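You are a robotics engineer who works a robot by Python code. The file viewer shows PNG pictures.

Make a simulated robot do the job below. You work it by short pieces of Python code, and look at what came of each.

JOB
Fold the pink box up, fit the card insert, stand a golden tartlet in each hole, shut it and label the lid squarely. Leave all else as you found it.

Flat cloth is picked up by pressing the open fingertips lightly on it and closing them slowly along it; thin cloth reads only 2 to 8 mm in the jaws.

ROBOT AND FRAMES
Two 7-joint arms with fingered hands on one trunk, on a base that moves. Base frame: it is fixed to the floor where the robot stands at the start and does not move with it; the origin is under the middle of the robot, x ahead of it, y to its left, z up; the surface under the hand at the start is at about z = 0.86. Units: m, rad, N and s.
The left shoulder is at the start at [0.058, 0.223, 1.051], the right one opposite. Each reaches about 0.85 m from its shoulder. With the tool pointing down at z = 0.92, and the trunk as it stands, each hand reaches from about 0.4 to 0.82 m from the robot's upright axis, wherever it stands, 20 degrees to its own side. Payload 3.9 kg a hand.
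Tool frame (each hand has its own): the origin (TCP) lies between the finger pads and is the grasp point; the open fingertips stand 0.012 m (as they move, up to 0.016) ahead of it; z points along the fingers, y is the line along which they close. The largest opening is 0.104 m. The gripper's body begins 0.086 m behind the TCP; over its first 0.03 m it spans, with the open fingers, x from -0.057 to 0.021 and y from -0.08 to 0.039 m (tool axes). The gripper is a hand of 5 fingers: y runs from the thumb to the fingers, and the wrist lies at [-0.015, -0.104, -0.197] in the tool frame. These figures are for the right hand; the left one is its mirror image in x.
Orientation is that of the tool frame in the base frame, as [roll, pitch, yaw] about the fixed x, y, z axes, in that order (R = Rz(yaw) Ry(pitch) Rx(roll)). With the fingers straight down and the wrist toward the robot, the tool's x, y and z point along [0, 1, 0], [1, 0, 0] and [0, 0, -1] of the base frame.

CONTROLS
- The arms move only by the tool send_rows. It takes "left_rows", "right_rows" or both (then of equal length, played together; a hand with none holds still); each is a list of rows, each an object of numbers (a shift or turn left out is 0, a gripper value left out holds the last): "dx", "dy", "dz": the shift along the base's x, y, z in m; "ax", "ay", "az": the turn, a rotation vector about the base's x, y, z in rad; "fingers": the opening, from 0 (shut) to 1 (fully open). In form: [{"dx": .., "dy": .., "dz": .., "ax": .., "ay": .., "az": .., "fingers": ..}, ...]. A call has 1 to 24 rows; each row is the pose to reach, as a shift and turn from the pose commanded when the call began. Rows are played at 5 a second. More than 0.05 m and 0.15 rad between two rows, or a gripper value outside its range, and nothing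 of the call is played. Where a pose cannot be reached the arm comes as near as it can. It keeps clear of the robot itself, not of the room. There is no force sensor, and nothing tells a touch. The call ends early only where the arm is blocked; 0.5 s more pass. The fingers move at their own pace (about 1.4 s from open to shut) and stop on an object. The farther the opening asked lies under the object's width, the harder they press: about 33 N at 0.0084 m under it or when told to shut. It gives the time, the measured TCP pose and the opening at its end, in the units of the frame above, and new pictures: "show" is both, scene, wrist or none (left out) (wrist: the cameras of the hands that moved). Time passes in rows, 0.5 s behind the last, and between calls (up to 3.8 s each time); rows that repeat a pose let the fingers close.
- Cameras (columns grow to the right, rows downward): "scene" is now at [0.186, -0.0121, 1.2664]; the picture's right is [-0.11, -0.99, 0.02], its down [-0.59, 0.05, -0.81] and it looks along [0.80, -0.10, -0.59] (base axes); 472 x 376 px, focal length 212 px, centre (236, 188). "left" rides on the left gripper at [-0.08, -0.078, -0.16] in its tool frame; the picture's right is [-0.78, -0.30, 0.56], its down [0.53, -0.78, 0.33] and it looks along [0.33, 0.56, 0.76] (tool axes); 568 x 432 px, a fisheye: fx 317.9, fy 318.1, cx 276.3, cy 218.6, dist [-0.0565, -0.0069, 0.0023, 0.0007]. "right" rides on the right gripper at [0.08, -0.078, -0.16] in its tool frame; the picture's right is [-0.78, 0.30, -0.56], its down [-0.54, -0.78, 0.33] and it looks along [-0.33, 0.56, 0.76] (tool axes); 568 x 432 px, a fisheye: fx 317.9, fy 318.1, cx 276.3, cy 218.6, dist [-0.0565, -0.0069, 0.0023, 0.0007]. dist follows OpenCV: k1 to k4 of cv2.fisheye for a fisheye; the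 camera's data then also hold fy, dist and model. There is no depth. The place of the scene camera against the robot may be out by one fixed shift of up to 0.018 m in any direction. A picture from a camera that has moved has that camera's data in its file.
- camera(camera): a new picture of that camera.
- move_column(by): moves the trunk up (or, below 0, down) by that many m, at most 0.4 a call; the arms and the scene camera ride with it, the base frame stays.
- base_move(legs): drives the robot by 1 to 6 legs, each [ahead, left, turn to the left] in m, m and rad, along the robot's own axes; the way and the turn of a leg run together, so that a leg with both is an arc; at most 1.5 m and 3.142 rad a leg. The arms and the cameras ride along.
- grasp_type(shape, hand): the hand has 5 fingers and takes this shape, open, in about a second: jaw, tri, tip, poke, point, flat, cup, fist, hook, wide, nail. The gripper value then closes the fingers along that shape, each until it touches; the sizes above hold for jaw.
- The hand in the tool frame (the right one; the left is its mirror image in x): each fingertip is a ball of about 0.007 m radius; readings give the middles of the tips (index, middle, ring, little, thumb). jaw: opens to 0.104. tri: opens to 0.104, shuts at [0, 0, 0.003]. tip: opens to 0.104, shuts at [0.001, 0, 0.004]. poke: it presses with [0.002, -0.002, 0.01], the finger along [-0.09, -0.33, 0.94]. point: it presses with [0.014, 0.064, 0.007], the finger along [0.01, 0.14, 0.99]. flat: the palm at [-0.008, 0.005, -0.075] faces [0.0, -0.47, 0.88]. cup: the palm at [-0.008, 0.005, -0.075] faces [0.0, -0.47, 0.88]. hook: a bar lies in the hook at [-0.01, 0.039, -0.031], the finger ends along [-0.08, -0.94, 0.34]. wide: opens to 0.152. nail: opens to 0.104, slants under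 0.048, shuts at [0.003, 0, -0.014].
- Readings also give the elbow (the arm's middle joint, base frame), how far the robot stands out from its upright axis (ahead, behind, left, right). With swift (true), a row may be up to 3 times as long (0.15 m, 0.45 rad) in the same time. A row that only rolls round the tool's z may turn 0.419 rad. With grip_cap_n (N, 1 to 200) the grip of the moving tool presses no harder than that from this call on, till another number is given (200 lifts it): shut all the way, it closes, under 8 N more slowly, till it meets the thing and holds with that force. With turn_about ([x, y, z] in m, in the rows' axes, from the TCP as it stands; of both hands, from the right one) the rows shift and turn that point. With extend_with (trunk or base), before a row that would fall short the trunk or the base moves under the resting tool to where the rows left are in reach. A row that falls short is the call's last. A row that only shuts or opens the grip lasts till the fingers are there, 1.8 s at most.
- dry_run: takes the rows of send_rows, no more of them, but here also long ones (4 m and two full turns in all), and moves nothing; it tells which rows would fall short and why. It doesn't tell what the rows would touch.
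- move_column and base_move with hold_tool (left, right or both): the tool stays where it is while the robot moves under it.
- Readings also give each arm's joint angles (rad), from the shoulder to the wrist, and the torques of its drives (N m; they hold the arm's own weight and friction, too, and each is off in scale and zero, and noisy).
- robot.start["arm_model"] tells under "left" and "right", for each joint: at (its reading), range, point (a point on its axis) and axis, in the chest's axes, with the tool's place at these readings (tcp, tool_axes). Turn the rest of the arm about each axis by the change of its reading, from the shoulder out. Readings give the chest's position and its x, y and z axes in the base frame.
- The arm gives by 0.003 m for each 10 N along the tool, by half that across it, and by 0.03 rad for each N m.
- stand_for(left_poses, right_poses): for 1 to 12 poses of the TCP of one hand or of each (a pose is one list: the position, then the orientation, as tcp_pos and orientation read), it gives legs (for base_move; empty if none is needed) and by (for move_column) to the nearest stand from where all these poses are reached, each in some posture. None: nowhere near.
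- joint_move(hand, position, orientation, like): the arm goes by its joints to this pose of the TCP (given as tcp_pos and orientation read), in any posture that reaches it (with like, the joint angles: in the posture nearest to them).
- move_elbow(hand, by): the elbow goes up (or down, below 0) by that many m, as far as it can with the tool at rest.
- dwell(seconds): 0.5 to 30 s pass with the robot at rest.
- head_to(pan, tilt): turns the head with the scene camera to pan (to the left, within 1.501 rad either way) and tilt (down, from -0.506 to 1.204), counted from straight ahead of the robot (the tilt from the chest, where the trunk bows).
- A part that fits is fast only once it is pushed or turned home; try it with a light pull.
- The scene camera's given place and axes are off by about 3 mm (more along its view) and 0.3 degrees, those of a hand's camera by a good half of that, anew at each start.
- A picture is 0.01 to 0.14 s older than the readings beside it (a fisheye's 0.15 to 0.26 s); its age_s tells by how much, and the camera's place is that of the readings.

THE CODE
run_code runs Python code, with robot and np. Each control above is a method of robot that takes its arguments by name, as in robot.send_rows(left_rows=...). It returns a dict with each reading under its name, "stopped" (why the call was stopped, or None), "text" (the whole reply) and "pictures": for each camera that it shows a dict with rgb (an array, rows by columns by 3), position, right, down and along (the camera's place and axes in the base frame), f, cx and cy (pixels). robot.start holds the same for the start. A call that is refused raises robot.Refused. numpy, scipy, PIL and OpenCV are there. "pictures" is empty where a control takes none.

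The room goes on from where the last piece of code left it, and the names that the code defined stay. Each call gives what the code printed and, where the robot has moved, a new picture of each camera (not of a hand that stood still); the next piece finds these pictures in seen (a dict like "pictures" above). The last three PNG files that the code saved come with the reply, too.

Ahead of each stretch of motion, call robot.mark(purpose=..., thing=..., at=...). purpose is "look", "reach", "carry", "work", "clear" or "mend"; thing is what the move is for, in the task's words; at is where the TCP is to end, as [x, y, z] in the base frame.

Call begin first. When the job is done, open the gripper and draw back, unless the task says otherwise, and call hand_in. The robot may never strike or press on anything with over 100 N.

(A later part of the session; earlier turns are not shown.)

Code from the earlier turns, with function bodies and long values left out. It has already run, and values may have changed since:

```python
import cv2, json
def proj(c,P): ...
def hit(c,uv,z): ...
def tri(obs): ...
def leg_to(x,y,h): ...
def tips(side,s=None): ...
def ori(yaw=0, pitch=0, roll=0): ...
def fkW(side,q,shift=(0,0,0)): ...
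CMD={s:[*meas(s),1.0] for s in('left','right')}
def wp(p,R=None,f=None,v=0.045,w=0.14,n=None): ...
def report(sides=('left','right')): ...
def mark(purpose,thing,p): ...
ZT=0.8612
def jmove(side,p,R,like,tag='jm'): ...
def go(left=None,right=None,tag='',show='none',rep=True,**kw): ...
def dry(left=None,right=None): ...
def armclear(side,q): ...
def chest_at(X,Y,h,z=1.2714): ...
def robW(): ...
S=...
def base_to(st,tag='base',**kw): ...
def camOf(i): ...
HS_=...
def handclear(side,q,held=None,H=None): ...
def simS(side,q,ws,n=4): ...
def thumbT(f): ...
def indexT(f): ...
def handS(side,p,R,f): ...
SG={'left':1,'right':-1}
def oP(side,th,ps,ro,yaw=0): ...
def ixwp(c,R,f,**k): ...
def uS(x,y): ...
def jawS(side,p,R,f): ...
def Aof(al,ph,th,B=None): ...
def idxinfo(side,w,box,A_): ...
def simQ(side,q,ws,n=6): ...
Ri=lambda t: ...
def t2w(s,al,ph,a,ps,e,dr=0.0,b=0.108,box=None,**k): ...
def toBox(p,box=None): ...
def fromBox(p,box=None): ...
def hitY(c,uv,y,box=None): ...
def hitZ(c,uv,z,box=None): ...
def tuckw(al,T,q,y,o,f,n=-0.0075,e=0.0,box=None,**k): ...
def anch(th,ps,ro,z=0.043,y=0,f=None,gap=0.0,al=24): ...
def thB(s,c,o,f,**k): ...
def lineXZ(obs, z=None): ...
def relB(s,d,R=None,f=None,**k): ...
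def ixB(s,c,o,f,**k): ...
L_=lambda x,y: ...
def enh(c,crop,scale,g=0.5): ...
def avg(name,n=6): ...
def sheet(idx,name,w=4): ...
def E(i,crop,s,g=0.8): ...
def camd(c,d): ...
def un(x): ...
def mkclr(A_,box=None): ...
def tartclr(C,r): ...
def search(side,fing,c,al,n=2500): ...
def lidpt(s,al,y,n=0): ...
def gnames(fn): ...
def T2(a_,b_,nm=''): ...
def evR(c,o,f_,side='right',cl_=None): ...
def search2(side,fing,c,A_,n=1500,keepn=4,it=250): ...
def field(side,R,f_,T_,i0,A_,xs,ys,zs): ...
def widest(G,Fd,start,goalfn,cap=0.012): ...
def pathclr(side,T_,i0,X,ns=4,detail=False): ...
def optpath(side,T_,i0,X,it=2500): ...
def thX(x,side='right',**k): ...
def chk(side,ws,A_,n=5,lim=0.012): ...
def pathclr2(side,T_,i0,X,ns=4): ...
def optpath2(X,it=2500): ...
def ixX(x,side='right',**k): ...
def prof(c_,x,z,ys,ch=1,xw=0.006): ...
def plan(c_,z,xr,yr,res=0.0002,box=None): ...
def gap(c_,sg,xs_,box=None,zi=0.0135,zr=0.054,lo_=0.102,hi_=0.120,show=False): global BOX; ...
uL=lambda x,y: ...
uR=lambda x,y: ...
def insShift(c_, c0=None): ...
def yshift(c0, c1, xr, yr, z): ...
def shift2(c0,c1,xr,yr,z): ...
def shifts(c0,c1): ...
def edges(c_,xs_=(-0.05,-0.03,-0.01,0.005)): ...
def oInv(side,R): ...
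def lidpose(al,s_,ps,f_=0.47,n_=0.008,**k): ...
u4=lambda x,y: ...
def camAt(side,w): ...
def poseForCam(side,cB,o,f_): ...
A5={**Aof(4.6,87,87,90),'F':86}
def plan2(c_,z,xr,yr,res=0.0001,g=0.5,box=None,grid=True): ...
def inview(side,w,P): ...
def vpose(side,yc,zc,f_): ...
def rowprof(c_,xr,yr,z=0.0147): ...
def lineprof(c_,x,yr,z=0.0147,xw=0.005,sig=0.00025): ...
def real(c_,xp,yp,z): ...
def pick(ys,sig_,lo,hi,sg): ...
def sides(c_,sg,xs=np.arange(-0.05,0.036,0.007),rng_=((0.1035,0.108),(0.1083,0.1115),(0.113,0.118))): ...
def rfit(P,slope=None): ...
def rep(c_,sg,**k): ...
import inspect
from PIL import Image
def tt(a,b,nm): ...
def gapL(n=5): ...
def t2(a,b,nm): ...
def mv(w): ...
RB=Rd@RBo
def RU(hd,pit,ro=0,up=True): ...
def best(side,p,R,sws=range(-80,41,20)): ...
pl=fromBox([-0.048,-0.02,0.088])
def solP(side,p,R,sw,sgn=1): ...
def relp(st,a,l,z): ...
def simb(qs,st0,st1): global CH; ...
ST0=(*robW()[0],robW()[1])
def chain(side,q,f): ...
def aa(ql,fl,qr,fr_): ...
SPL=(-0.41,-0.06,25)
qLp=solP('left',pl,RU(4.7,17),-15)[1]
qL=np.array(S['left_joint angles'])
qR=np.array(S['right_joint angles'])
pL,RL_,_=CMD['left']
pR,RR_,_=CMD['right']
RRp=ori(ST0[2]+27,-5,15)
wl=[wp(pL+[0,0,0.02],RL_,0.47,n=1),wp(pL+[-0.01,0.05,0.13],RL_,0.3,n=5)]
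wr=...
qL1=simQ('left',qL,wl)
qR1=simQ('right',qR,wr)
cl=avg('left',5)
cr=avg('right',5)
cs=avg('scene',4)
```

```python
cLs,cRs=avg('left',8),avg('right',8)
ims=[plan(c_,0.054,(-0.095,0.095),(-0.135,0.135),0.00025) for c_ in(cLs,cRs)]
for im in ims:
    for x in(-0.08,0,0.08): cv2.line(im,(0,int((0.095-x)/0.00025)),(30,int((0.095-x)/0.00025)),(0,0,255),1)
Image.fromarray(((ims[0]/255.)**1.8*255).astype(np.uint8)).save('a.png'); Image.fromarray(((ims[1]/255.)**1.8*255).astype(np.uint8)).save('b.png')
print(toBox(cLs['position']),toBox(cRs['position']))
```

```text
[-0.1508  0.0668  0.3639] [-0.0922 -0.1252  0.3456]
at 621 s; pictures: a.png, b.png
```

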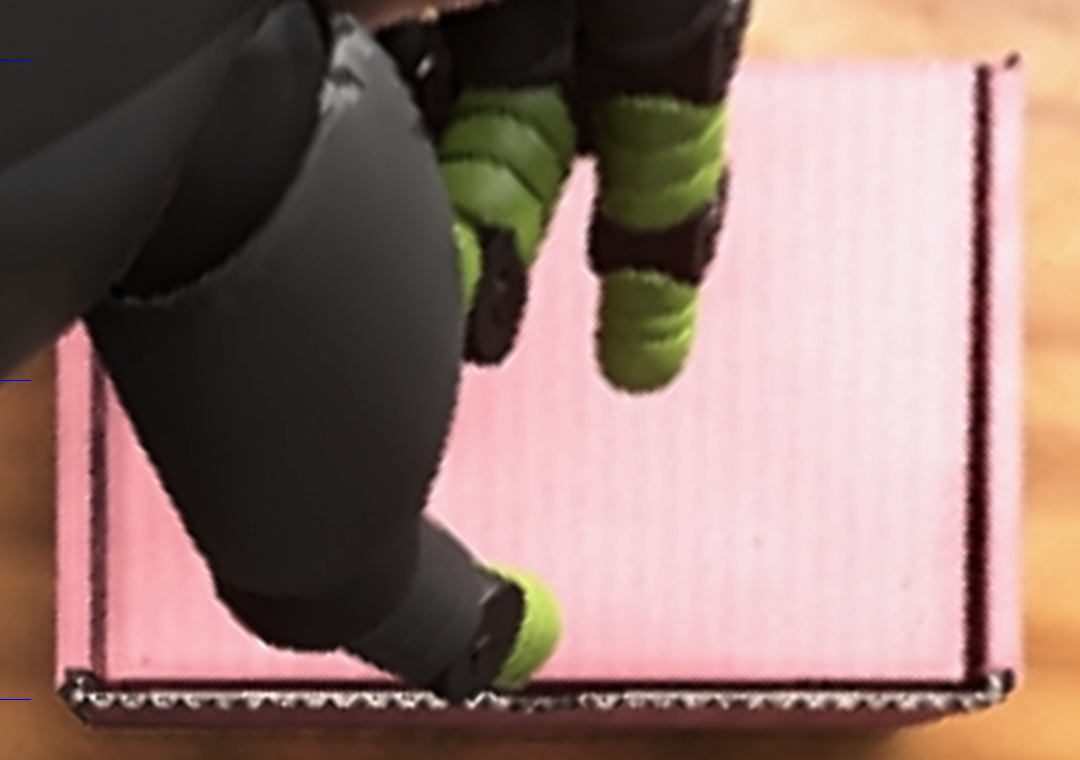

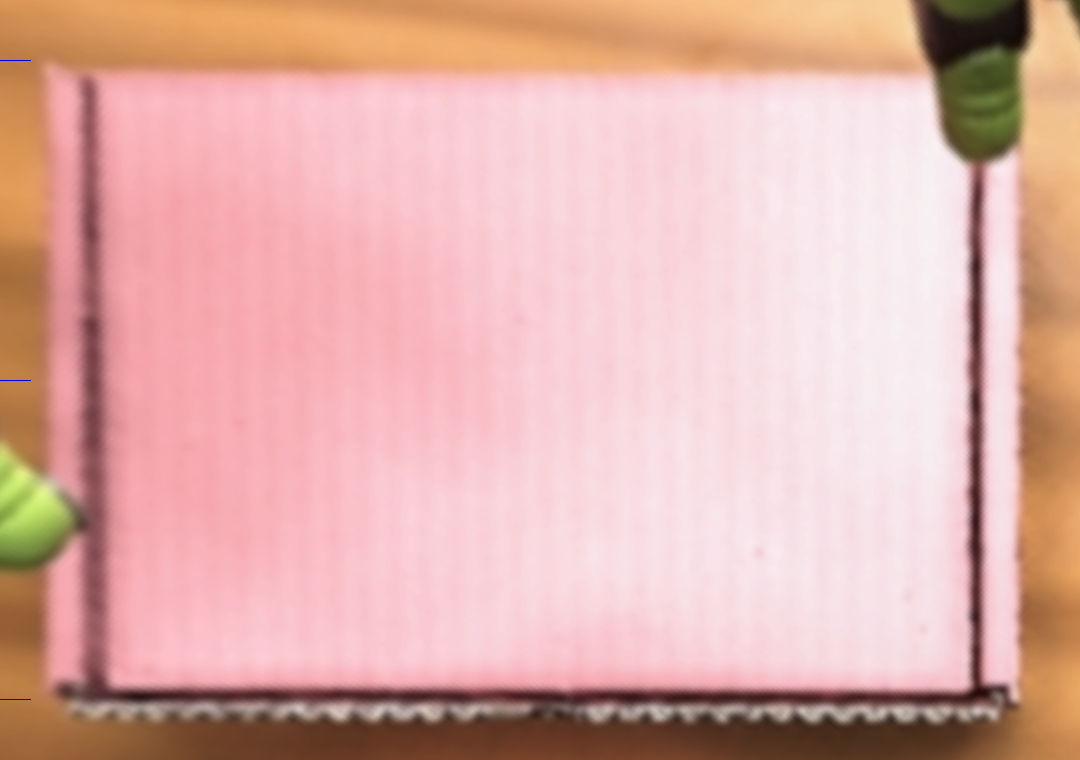

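```python
ST0=(*robW()[0],robW()[1])
pC=relp(ST0,0.5,0.22,1.22); RC=RU(ST0[2]-31,3); qC=solP('left',pC,RC,-20)[1]
mark('reach','label',pC)
jmove('left',pC,RC,qC,'palmUp')
qL=np.array(S['left_joint angles']); qR=np.array(S['right_joint angles'])
SF=(-0.335,1.33,-57)
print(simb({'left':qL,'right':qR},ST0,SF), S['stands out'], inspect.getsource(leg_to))
```

```text
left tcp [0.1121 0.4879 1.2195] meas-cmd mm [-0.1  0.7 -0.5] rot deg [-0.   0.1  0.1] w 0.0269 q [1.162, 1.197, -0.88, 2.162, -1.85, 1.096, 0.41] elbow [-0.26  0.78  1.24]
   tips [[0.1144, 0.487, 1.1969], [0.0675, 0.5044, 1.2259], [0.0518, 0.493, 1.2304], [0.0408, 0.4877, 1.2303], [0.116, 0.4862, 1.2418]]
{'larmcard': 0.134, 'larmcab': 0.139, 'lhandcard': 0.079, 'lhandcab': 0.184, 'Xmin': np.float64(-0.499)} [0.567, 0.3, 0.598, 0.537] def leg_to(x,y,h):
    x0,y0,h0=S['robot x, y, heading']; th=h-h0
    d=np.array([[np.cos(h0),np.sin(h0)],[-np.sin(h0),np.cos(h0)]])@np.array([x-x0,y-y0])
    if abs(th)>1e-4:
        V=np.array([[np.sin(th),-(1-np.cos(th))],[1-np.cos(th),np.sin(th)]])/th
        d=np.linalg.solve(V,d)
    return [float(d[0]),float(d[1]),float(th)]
at 626 s; pictures: scene, left
```

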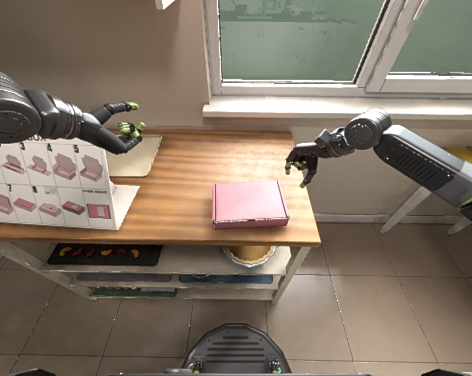

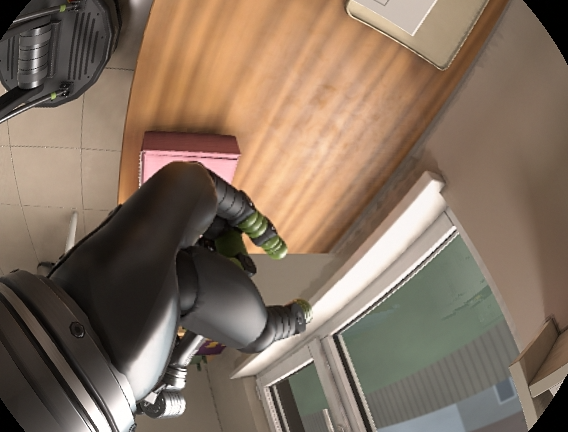

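```python
c=avg('left',4); Image.fromarray(enh(c,(320,0,520,100),5,0.9)).save('a.png')
c=avg('scene',4); Image.fromarray(enh(c,(60,110,200,230),6,0.9)).save('b.png')
```

```text
at 626 s; pictures: a.png, b.png
```

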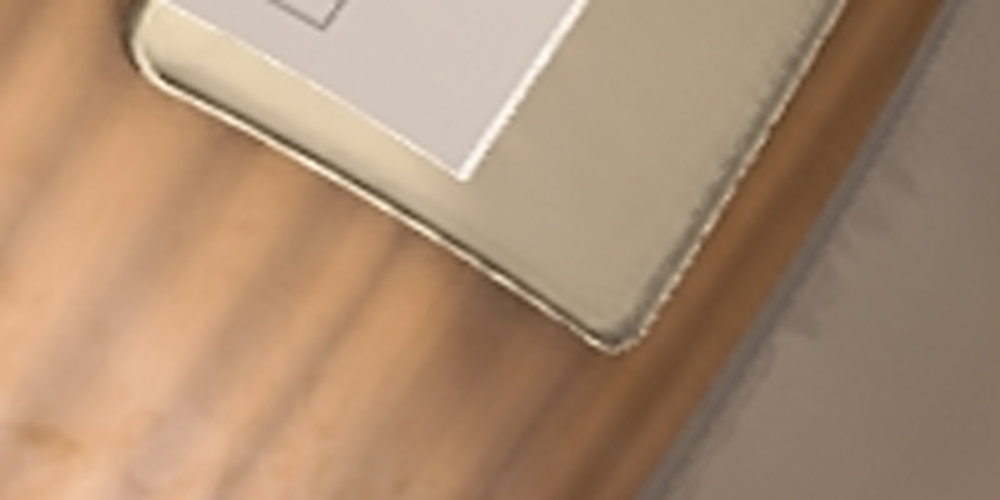

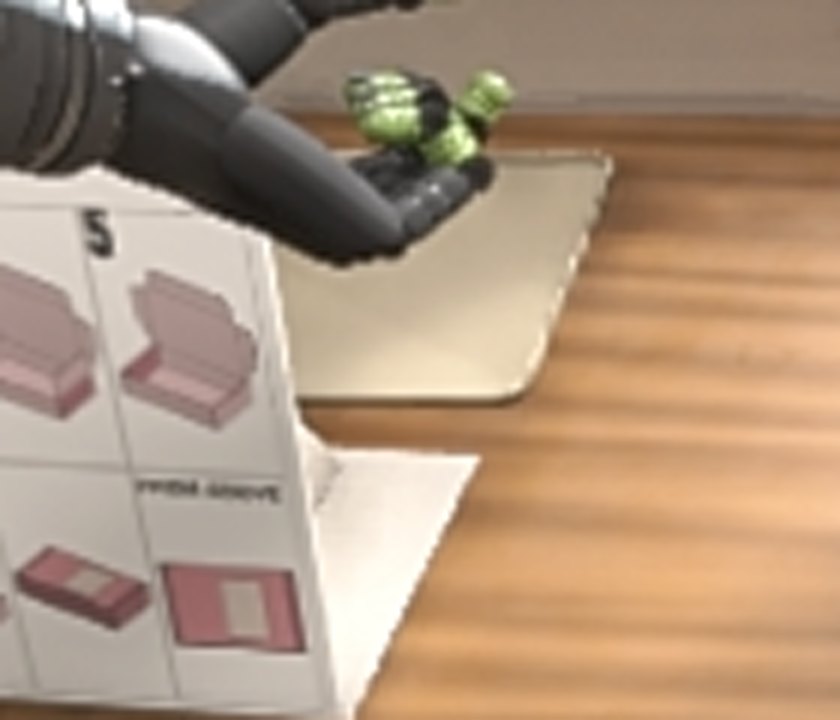

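```python
mark('reach','label',relp(SF,0.5,0.22,1.22))
r=base_to(SF,'toLabel'); print(r['stopped']); report()
c=avg('left',4); Image.fromarray(enh(c,(0,0,568,432),2,0.8)).save('a.png')
```

```text
robot [-0.2981  1.38  ] -57.64057194302489
None
left tcp [0.1576 1.0772 1.2201] meas-cmd mm [ 0.6  0.5 -0.5] rot deg [0.  0.1 0.1] w 0.0269 q [1.164, 1.194, -0.88, 2.162, -1.85, 1.098, 0.41] elbow [0.22 1.54 1.23]
   tips [[0.158, 1.0748, 1.1975], [0.1485, 1.1239, 1.2265], [0.1306, 1.1314, 1.231], [0.1203, 1.138, 1.2309], [0.1582, 1.0731, 1.2424]]
right tcp [-0.1733  0.8676  1.0257] meas-cmd mm [-1.4 -0.8 -3.1] rot deg [ 0.2 -0.  -0.2] w 0.0486 q [1.122, 0.862, -1.114, 1.693, 1.375, -1.1, 0.339] elbow [-0.57  0.95  1.19]
   tips [[-0.146, 0.8539, 1.0192], [-0.1848, 0.8499, 1.0696], [-0.1948, 0.8356, 1.0722], [-0.2015, 0.8244, 1.076], [-0.2015, 0.8839, 1.0254]]
at 632 s; pictures: scene, right, left, a.png
```

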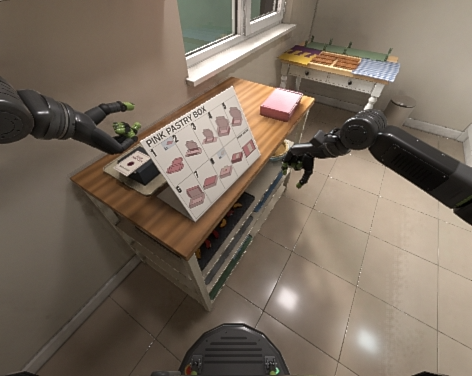

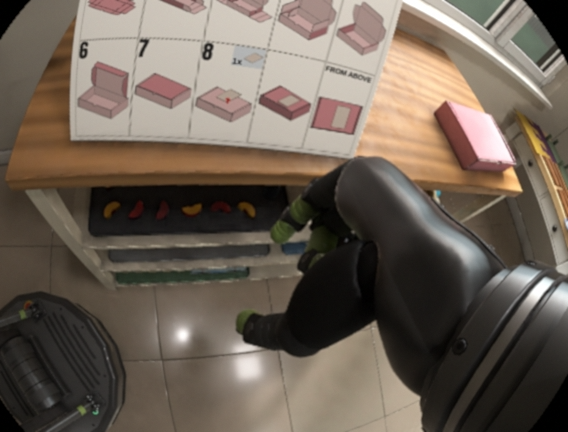

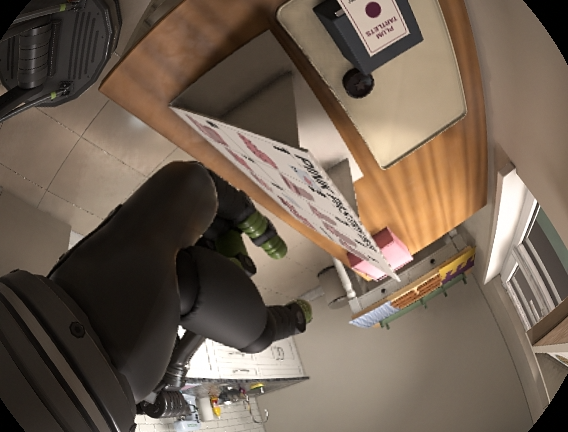

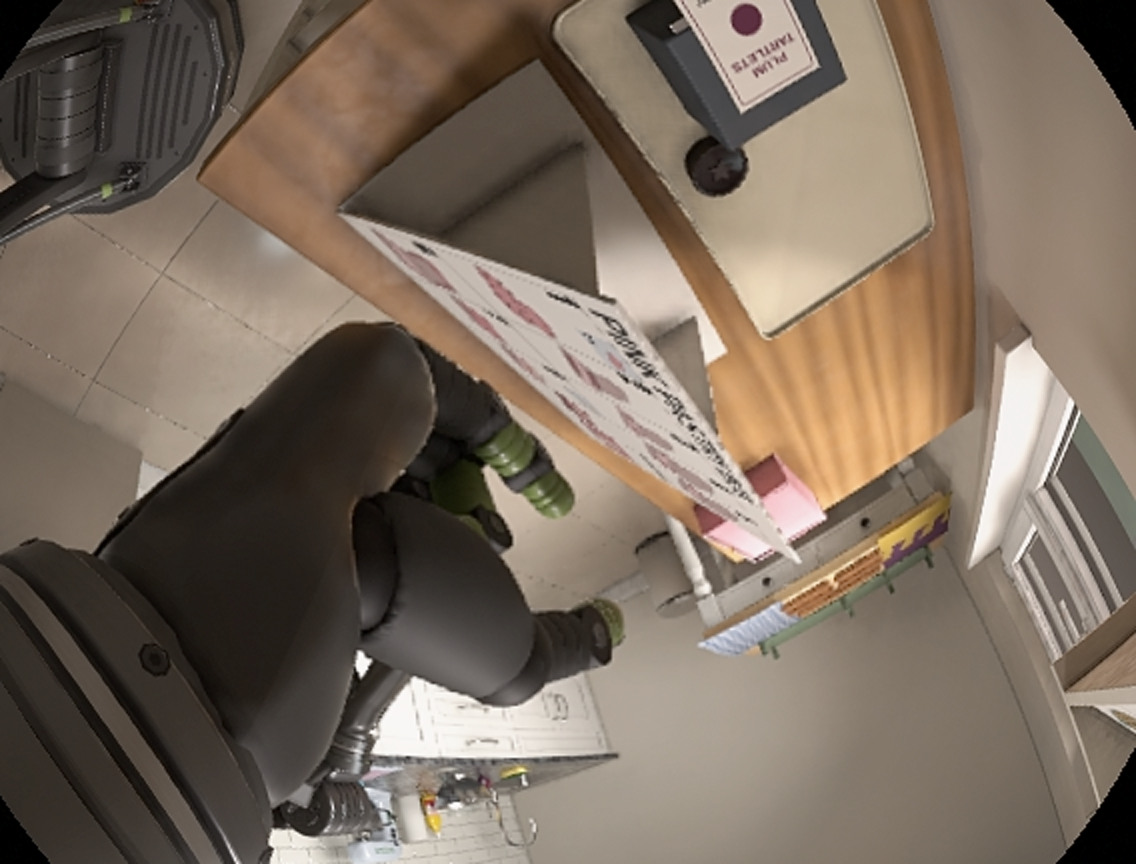

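```python
LZ=ZT+0.078
LC=np.array([[0.336,0.963,LZ],[0.414,0.963,LZ],[0.414,1.079,LZ],[0.336,1.079,LZ]])
def drawP(c,P,crop,scale,g=0.8,col=(0,90,255),im=None):
    if im is None: im=enh(c,crop,scale,g).copy()
    pts=np.vstack([np.linspace(P[i],P[(i+1)%len(P)],10) for i in range(len(P))])
    uv=(np.array(proj(c,pts))-crop[:2]+0.5)*scale-0.5
    cv2.polylines(im,[np.round(uv*16).astype(np.int32)],True,col,1,cv2.LINE_AA,4); return im
cLa=avg('left',6); cSa=avg('scene',6)
Image.fromarray(drawP(cLa,LC,(300,0,440,100),8)).save('a.png'); Image.fromarray(drawP(cSa,LC,(100,135,170,200),14)).save('b.png')
RP=RU(-90,4)
wl=[wp([0.25,1.12,1.205],RU(-89,3),0.3),wp([0.34,1.135,1.10],RP,0.27),wp([0.372,1.125,0.985],RP,0.25,v=0.04),wp([0.375,1.108,0.95],RP,0.25,v=0.02)]
qL=np.array(S['left_joint angles']); print(simS('left',qL,wl))
C,r_=handS('left',np.array([0.375,1.068,LZ]),RP,0.25); o=np.argsort(C[:,2]-r_)[:5]; print(np.c_[C[o]-[0,0,ZT],r_[o]].round(3))
print(np.c_[HS_].round(3)); print(thumbT(0.25),indexT(0.25),thumbT(0),indexT(0))
print(dry(left=wl))
```

```text
(array([ 0.721 ,  1.0689, -0.9463,  1.1894, -1.17  ,  0.6339, -0.9572]), {'card': 0.058, 'cab': 0.053}, 0.39, 0.0, 1.04, -4)
[[0.379 1.104 0.047 0.009]
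 [0.378 1.096 0.047 0.009]
 [0.377 1.088 0.049 0.008]
 [0.382 1.125 0.051 0.01 ]
 [0.375 1.076 0.051 0.008]]
[[ 0.     0.029  0.004  0.007]
 [ 0.     0.036 -0.006  0.008]
 [ 0.002  0.038 -0.018  0.008]
 [ 0.003  0.039 -0.026  0.009]
 [ 0.004  0.039 -0.034  0.009]
 [ 0.007  0.034 -0.055  0.01 ]
 [ 0.01   0.027 -0.08   0.012]
 [ 0.    -0.036  0.004  0.008]
 [ 0.001 -0.042 -0.009  0.01 ]
 [ 0.003 -0.045 -0.02   0.01 ]
 [ 0.004 -0.046 -0.03   0.011]
 [ 0.005 -0.047 -0.04   0.012]
 [ 0.006 -0.048 -0.05   0.014]
 [ 0.007 -0.048 -0.07   0.02 ]
 [-0.008  0.027 -0.029  0.009]
 [-0.008  0.013 -0.034  0.009]
 [-0.008  0.002 -0.031  0.008]
 [-0.008  0.027 -0.055  0.01 ]
 [-0.026  0.026 -0.034  0.009]
 [-0.025  0.013 -0.038  0.008]
 [-0.025  0.002 -0.038  0.008]
 [-0.026  0.027 -0.06   0.01 ]
 [-0.042  0.02  -0.046  0.008]
 [-0.039  0.    -0.048  0.007]
 [-0.045  0.024 -0.07   0.01 ]
 [-0.045  0.025 -0.095  0.014]
 [ 0.008  0.025 -0.095  0.014]
 [ 0.08  -0.078 -0.165  0.025]]
[ 0.     -0.0209  0.003 ] [0.     0.0194 0.004 ] [ 0.     -0.0077  0.003 ] [0.     0.0063 0.004 ]
left every row is in reach
True
at 632 s; pictures: scene, a.png, b.png
```

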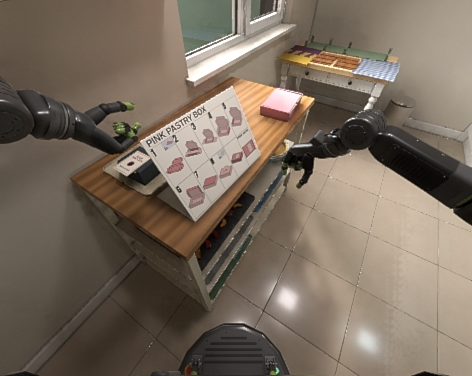

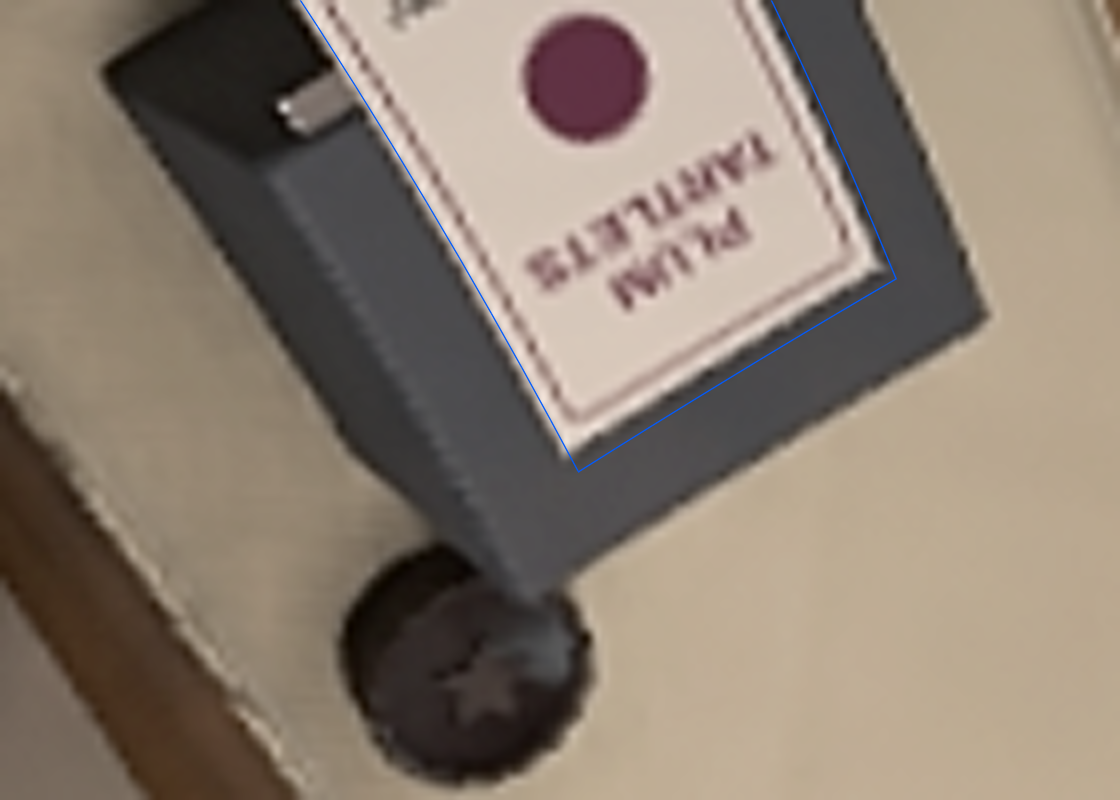

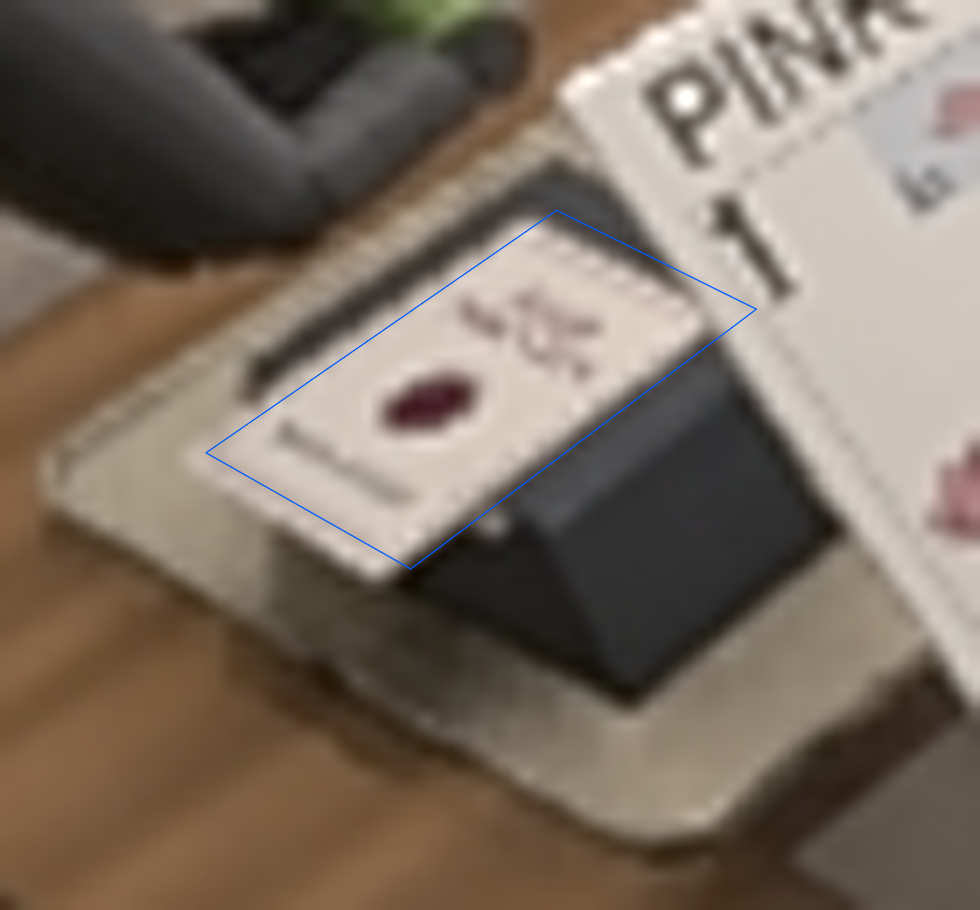

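```python
wl=[wp([0.245,1.125,1.20],RU(-89,3),0.3),wp([0.335,1.14,1.10],RP,0.27),wp([0.372,1.13,0.985],RP,0.25,v=0.04),wp([0.375,1.112,0.945],RP,0.25,v=0.02)]
print(simS('left',qL,wl))
mark('reach','label',wl[-1]['p'])
go(left=wl,tag='preLabel')
cLb=avg('left',8); cSb=avg('scene',6)
Image.fromarray(drawP(cLb,LC,(200,100,520,400),4)).save('a.png'); Image.fromarray(drawP(cSb,LC,(70,135,170,215),12)).save('b.png')
```

```text
(array([ 0.7127,  1.0733, -0.9547,  1.1861, -1.1451,  0.624 , -0.9816]), {'card': 0.057, 'cab': 0.062}, 0.38, 0.0, 1.04, -3)
preLabel rows 14 t 636.1
left tcp [0.3779 1.1128 0.9438] meas-cmd mm [ 2.9  0.8 -1.2] rot deg [0.  0.  0.1] w 0.0243 q [0.717, 1.084, -0.965, 1.197, -1.134, 0.616, -0.983] elbow [0.2  1.54 1.16]
   tips [[0.3775, 1.111, 0.9236], [0.3699, 1.1596, 0.951], [0.3522, 1.1673, 0.9556], [0.3421, 1.1742, 0.9556], [0.3781, 1.108, 0.9647]]
at 636 s; pictures: scene, left, a.png, b.png
```

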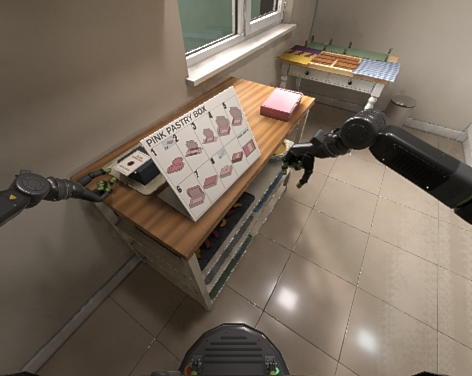

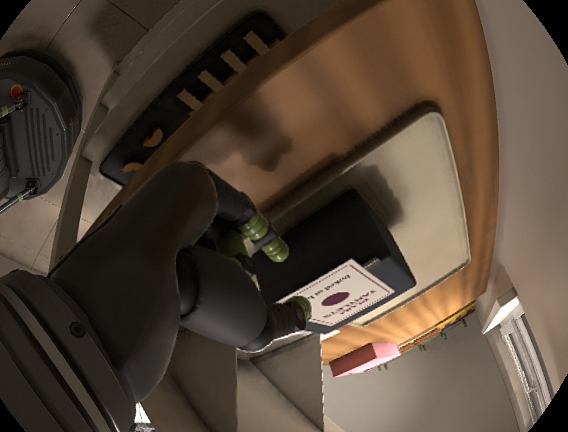

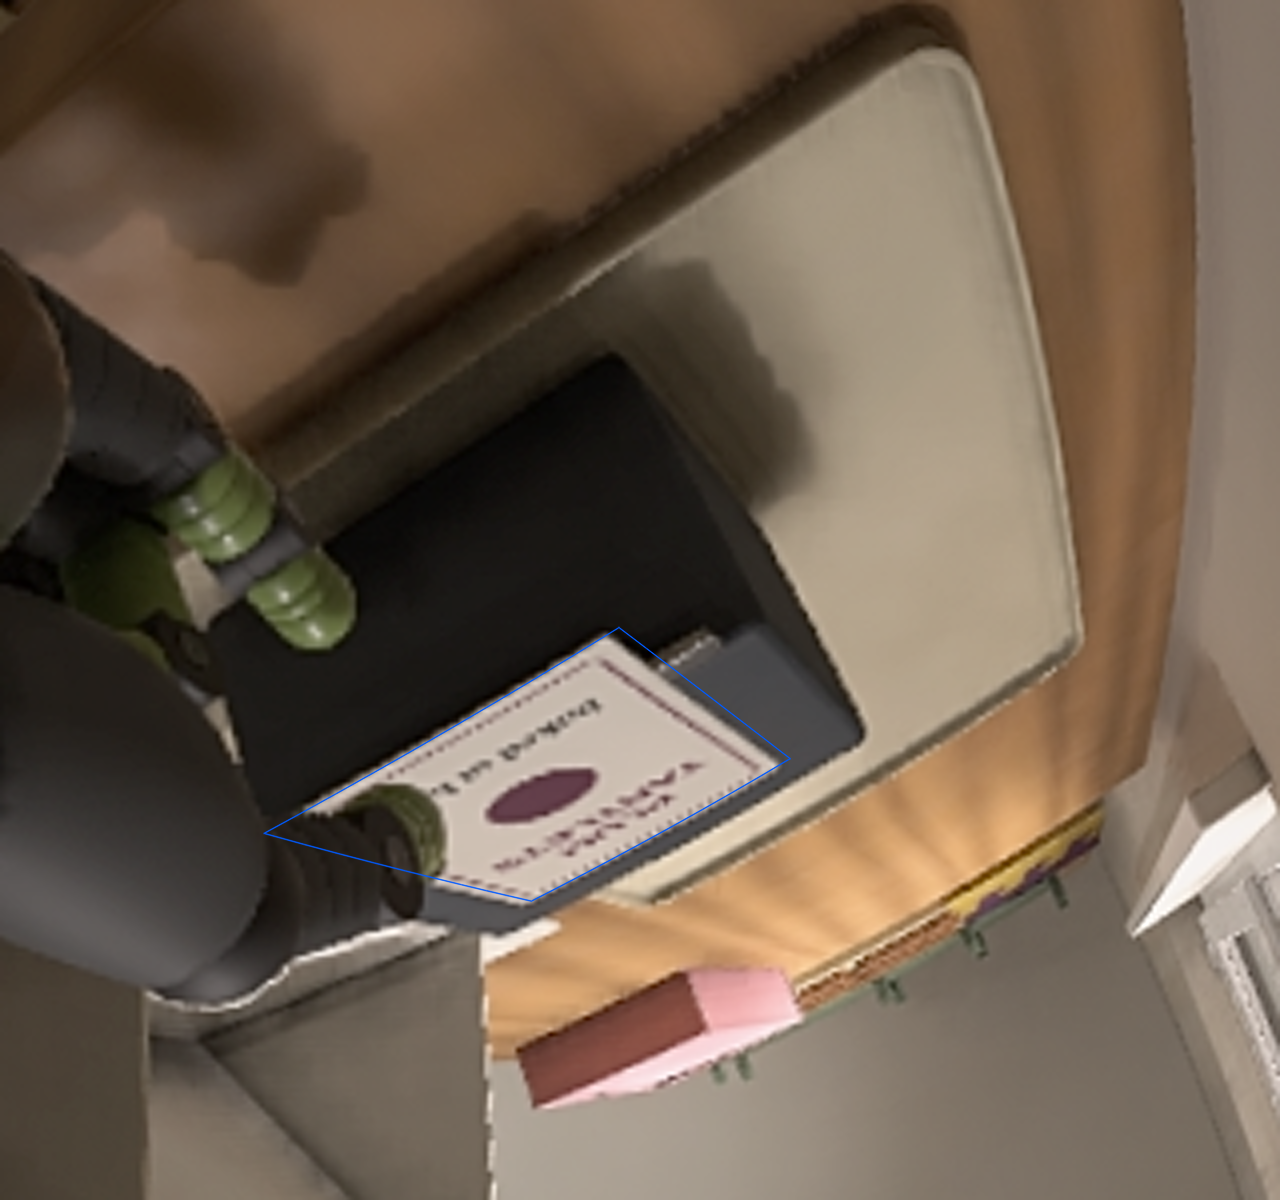

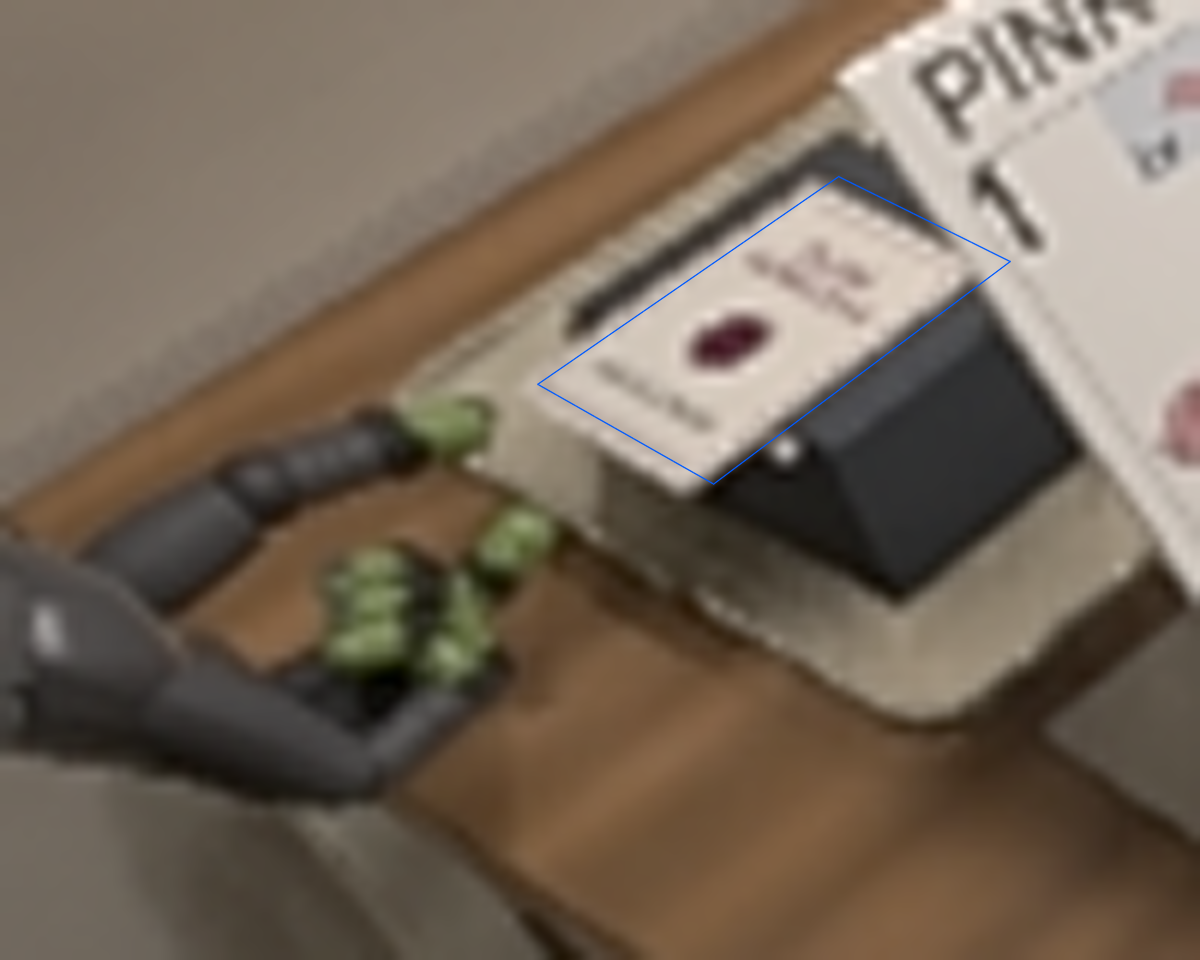

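```python
ub=lambda u,v:(np.array([u,v])+0.5)/4-0.5+[200,100]; ua=lambda u,v:(np.array([u,v])+0.5)/8-0.5+[300,0]; u2=lambda u,v:(np.array([u,v])+0.5)/2-0.5
c295,c297=camOf(295),camOf(297)
def tp(nm,obs):
    t=tri(obs); print(nm,(t[0]-[0,0,ZT]).round(4),np.round(t[1],1)); return t[0]
nX=tp('near+X',[(cLb,ub(606,635)),(c295,u2(713,813)),(c297,u2(703,850))])
fX=tp('far+X',[(cLb,ub(783,765)),(c295,u2(876,402)),(c297,u2(900,327)),(cLa,ua(888,266))])
fm=tp('far-X',[(cLb,ub(528,902)),(c295,u2(1110,474)),(cLa,ua(568,460))])
dt=tp('dot',[(cLb,ub(542,795)),(c295,u2(936,679)),(c297,u2(989,670)),(cLa,ua(585,78))])
tp('far+X now',[(cLb,ub(783,765)),(cLa,ua(888,266))]); tp('dot now',[(cLb,ub(542,795)),(cLa,ua(585,78))])
print('bar',hit(c295,u2(716,711),ZT+0.074),hit(c295,u2(1058,816),ZT+0.074))
Image.fromarray(enh(cLb,(320,240,420,310),12,0.5)).save('a.png')
print(cLb['position'])
```

```text
near+X [0.4125 1.08   0.0786] [1.2 0.9 0.8]
far+X [0.4126 0.9679 0.0802] [0.2 0.8 1.4 0.1]
far-X [0.3361 0.9668 0.0784] [0.7 1.6 0.6]
dot [0.3746 1.0317 0.0782] [1.6 1.5 3.  1. ]
far+X now [0.4124 0.9679 0.0801] [0. 0.]
dot now [0.3735 1.0327 0.0792] [0.8 0.5]
bar [0.4249 1.0566 0.9352] [0.3223 1.0562 0.9352]
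[0.4564 1.2673 1.0323]
at 636 s; pictures: a.png
```

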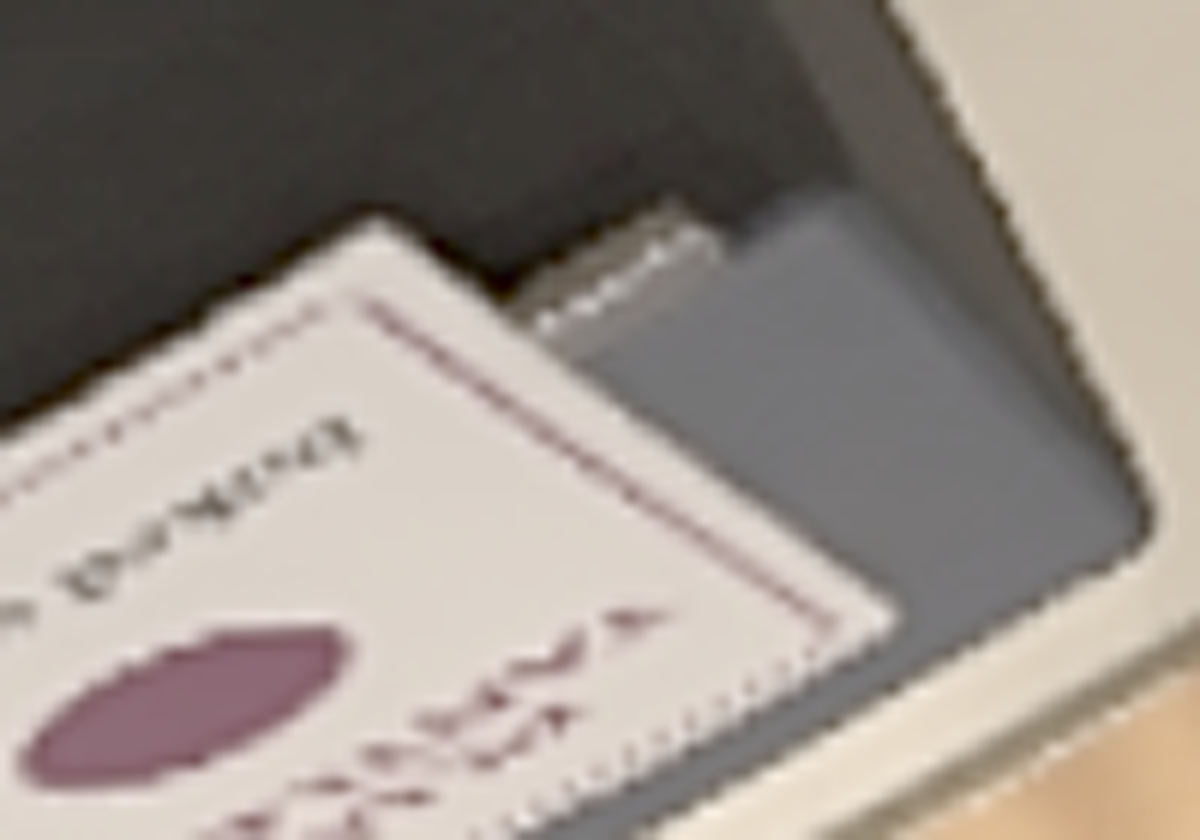

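```python
LZ=ZT+0.079; LC=np.array([[0.336,0.967,LZ],[0.4125,0.9675,LZ],[0.4125,1.080,LZ],[0.336,1.0795,LZ]])
wl=[wp([0.3725,1.092,LZ+0.0005],RP,0.2,n=2),wp([0.3725,1.0725,LZ],RP,0.16,n=3)]
mark('reach','label',wl[-1]['p'])
go(left=wl,tag='atLabel')
cLb=avg('left',6); cSb=avg('scene',6)
Image.fromarray(drawP(cLb,LC,(220,200,440,380),5,0.6)).save('a.png'); Image.fromarray(enh(cSb,(80,140,160,205),14,0.8)).save('b.png')
print(tips('left')[[0,4]]-[0,0,ZT])
```

```text
atLabel rows 5 t 637.7
left tcp [0.3749 1.0724 0.9412] meas-cmd mm [ 2.4 -0.1  1. ] rot deg [0.  0.  0.1] w 0.0156 q [0.798, 0.983, -1.004, 1.112, -1.21, 0.627, -0.93] elbow [0.2  1.51 1.15]
   tips [[0.3743, 1.0695, 0.9262], [0.3669, 1.1192, 0.9484], [0.3492, 1.127, 0.953], [0.3391, 1.1339, 0.953], [0.375, 1.0687, 0.9578]]
[[0.3743 1.0695 0.065 ]
 [0.375  1.0687 0.0966]]
at 638 s; pictures: scene, left, a.png, b.png
```

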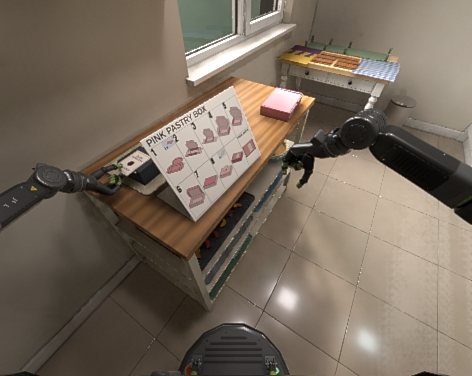

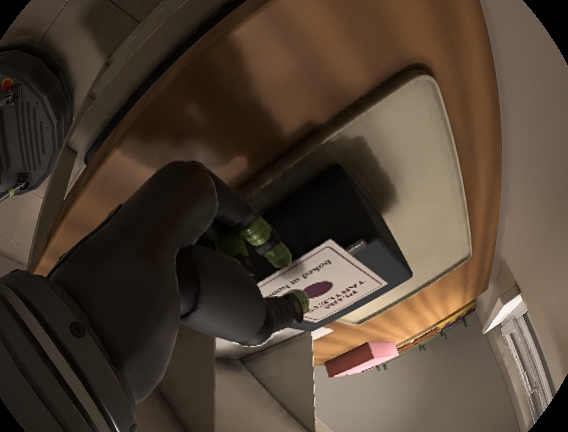

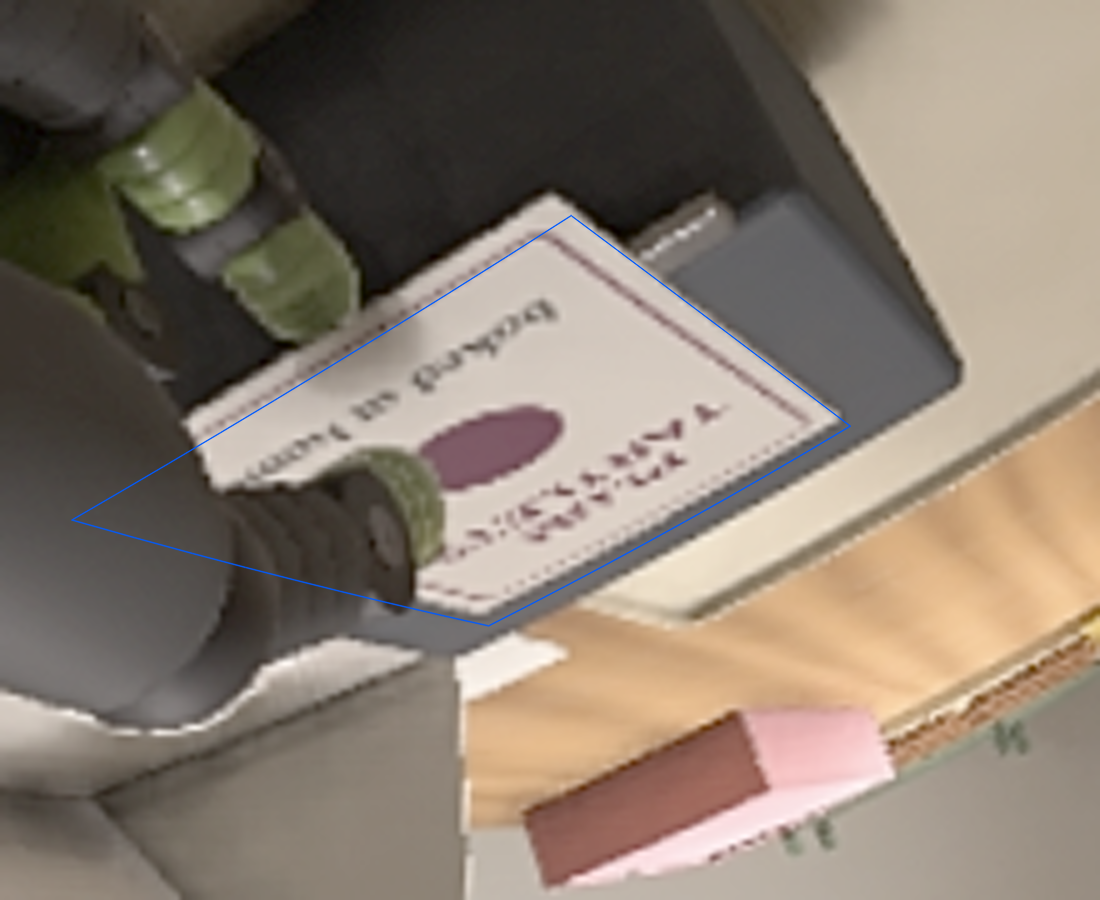

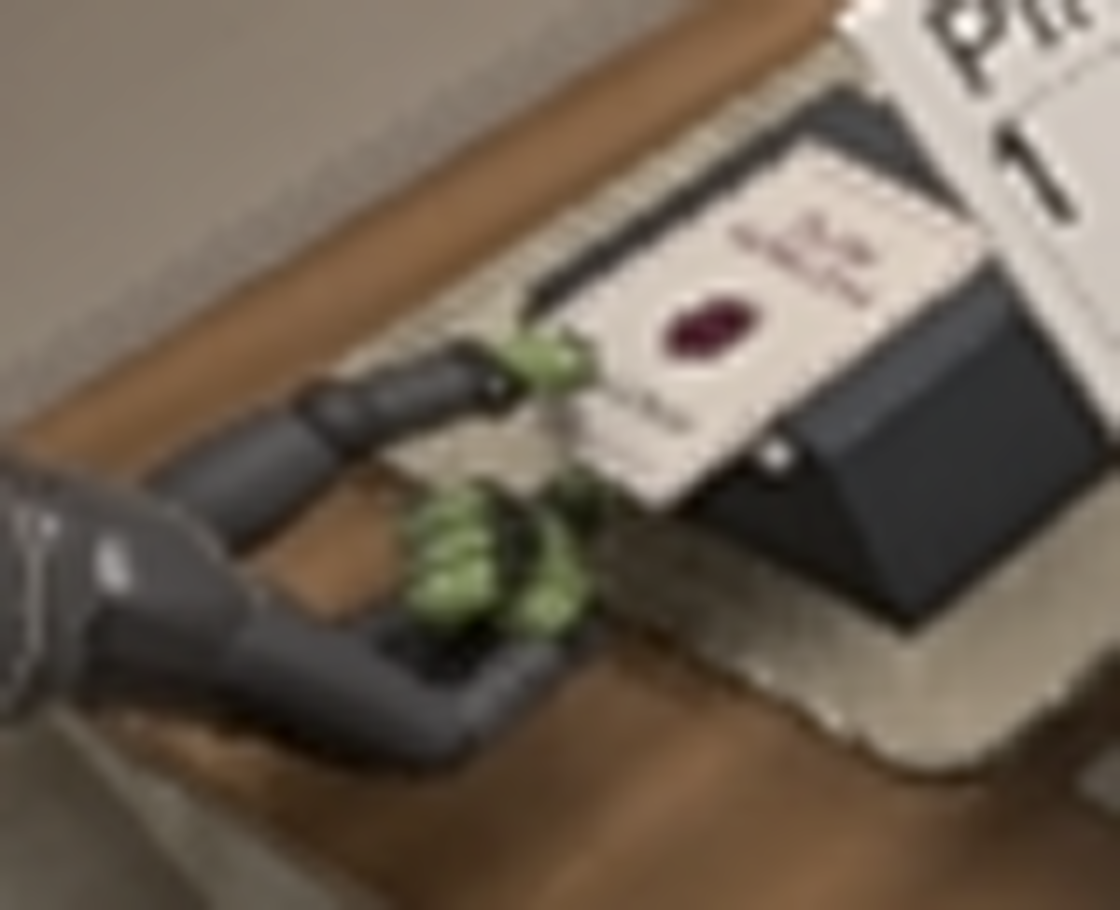

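```python
p0=CMD['left'][0].copy()
wl=[wp(p0+[0,0,-0.0025],RP,0.08,n=2),wp(p0+[0,0,-0.0025],RP,0.0,n=1)]
mark('reach','label',wl[-1]['p'])
go(left=wl,tag='gripLabel',grip_cap_n=15)
cLg=avg('left',6); cSb=avg('scene',6)
Image.fromarray(drawP(cLg,LC,(220,200,440,380),5,0.6)).save('a.png'); Image.fromarray(enh(cSb,(80,140,160,205),14,0.8)).save('b.png')
print(tips('left')[[0,4]]-[0,0,ZT], S['left_fingertips'])
```

```text
gripLabel rows 3 t 639.3
left tcp [0.3724 1.0739 0.9377] meas-cmd mm [-0.1  1.4 -0. ] rot deg [0.  0.1 0. ] w 0.0077 q [0.796, 0.977, -1.004, 1.108, -1.208, 0.625, -0.935] elbow [0.2  1.51 1.15]
   tips [[0.3767, 1.0718, 0.9333], [0.3644, 1.1258, 0.946], [0.3472, 1.1341, 0.9493], [0.3366, 1.14, 0.9505], [0.3728, 1.0728, 0.9431]]
[[0.3767 1.0718 0.0721]
 [0.3728 1.0728 0.0819]] [[-0.0043, 0.0042, 0.0024], [0.008, -0.0046, -0.0524], [0.0252, -0.0073, -0.0609], [0.0358, -0.0081, -0.0669], [-0.0004, -0.0055, 0.0007]]
at 639 s; pictures: scene, left, a.png, b.png
```

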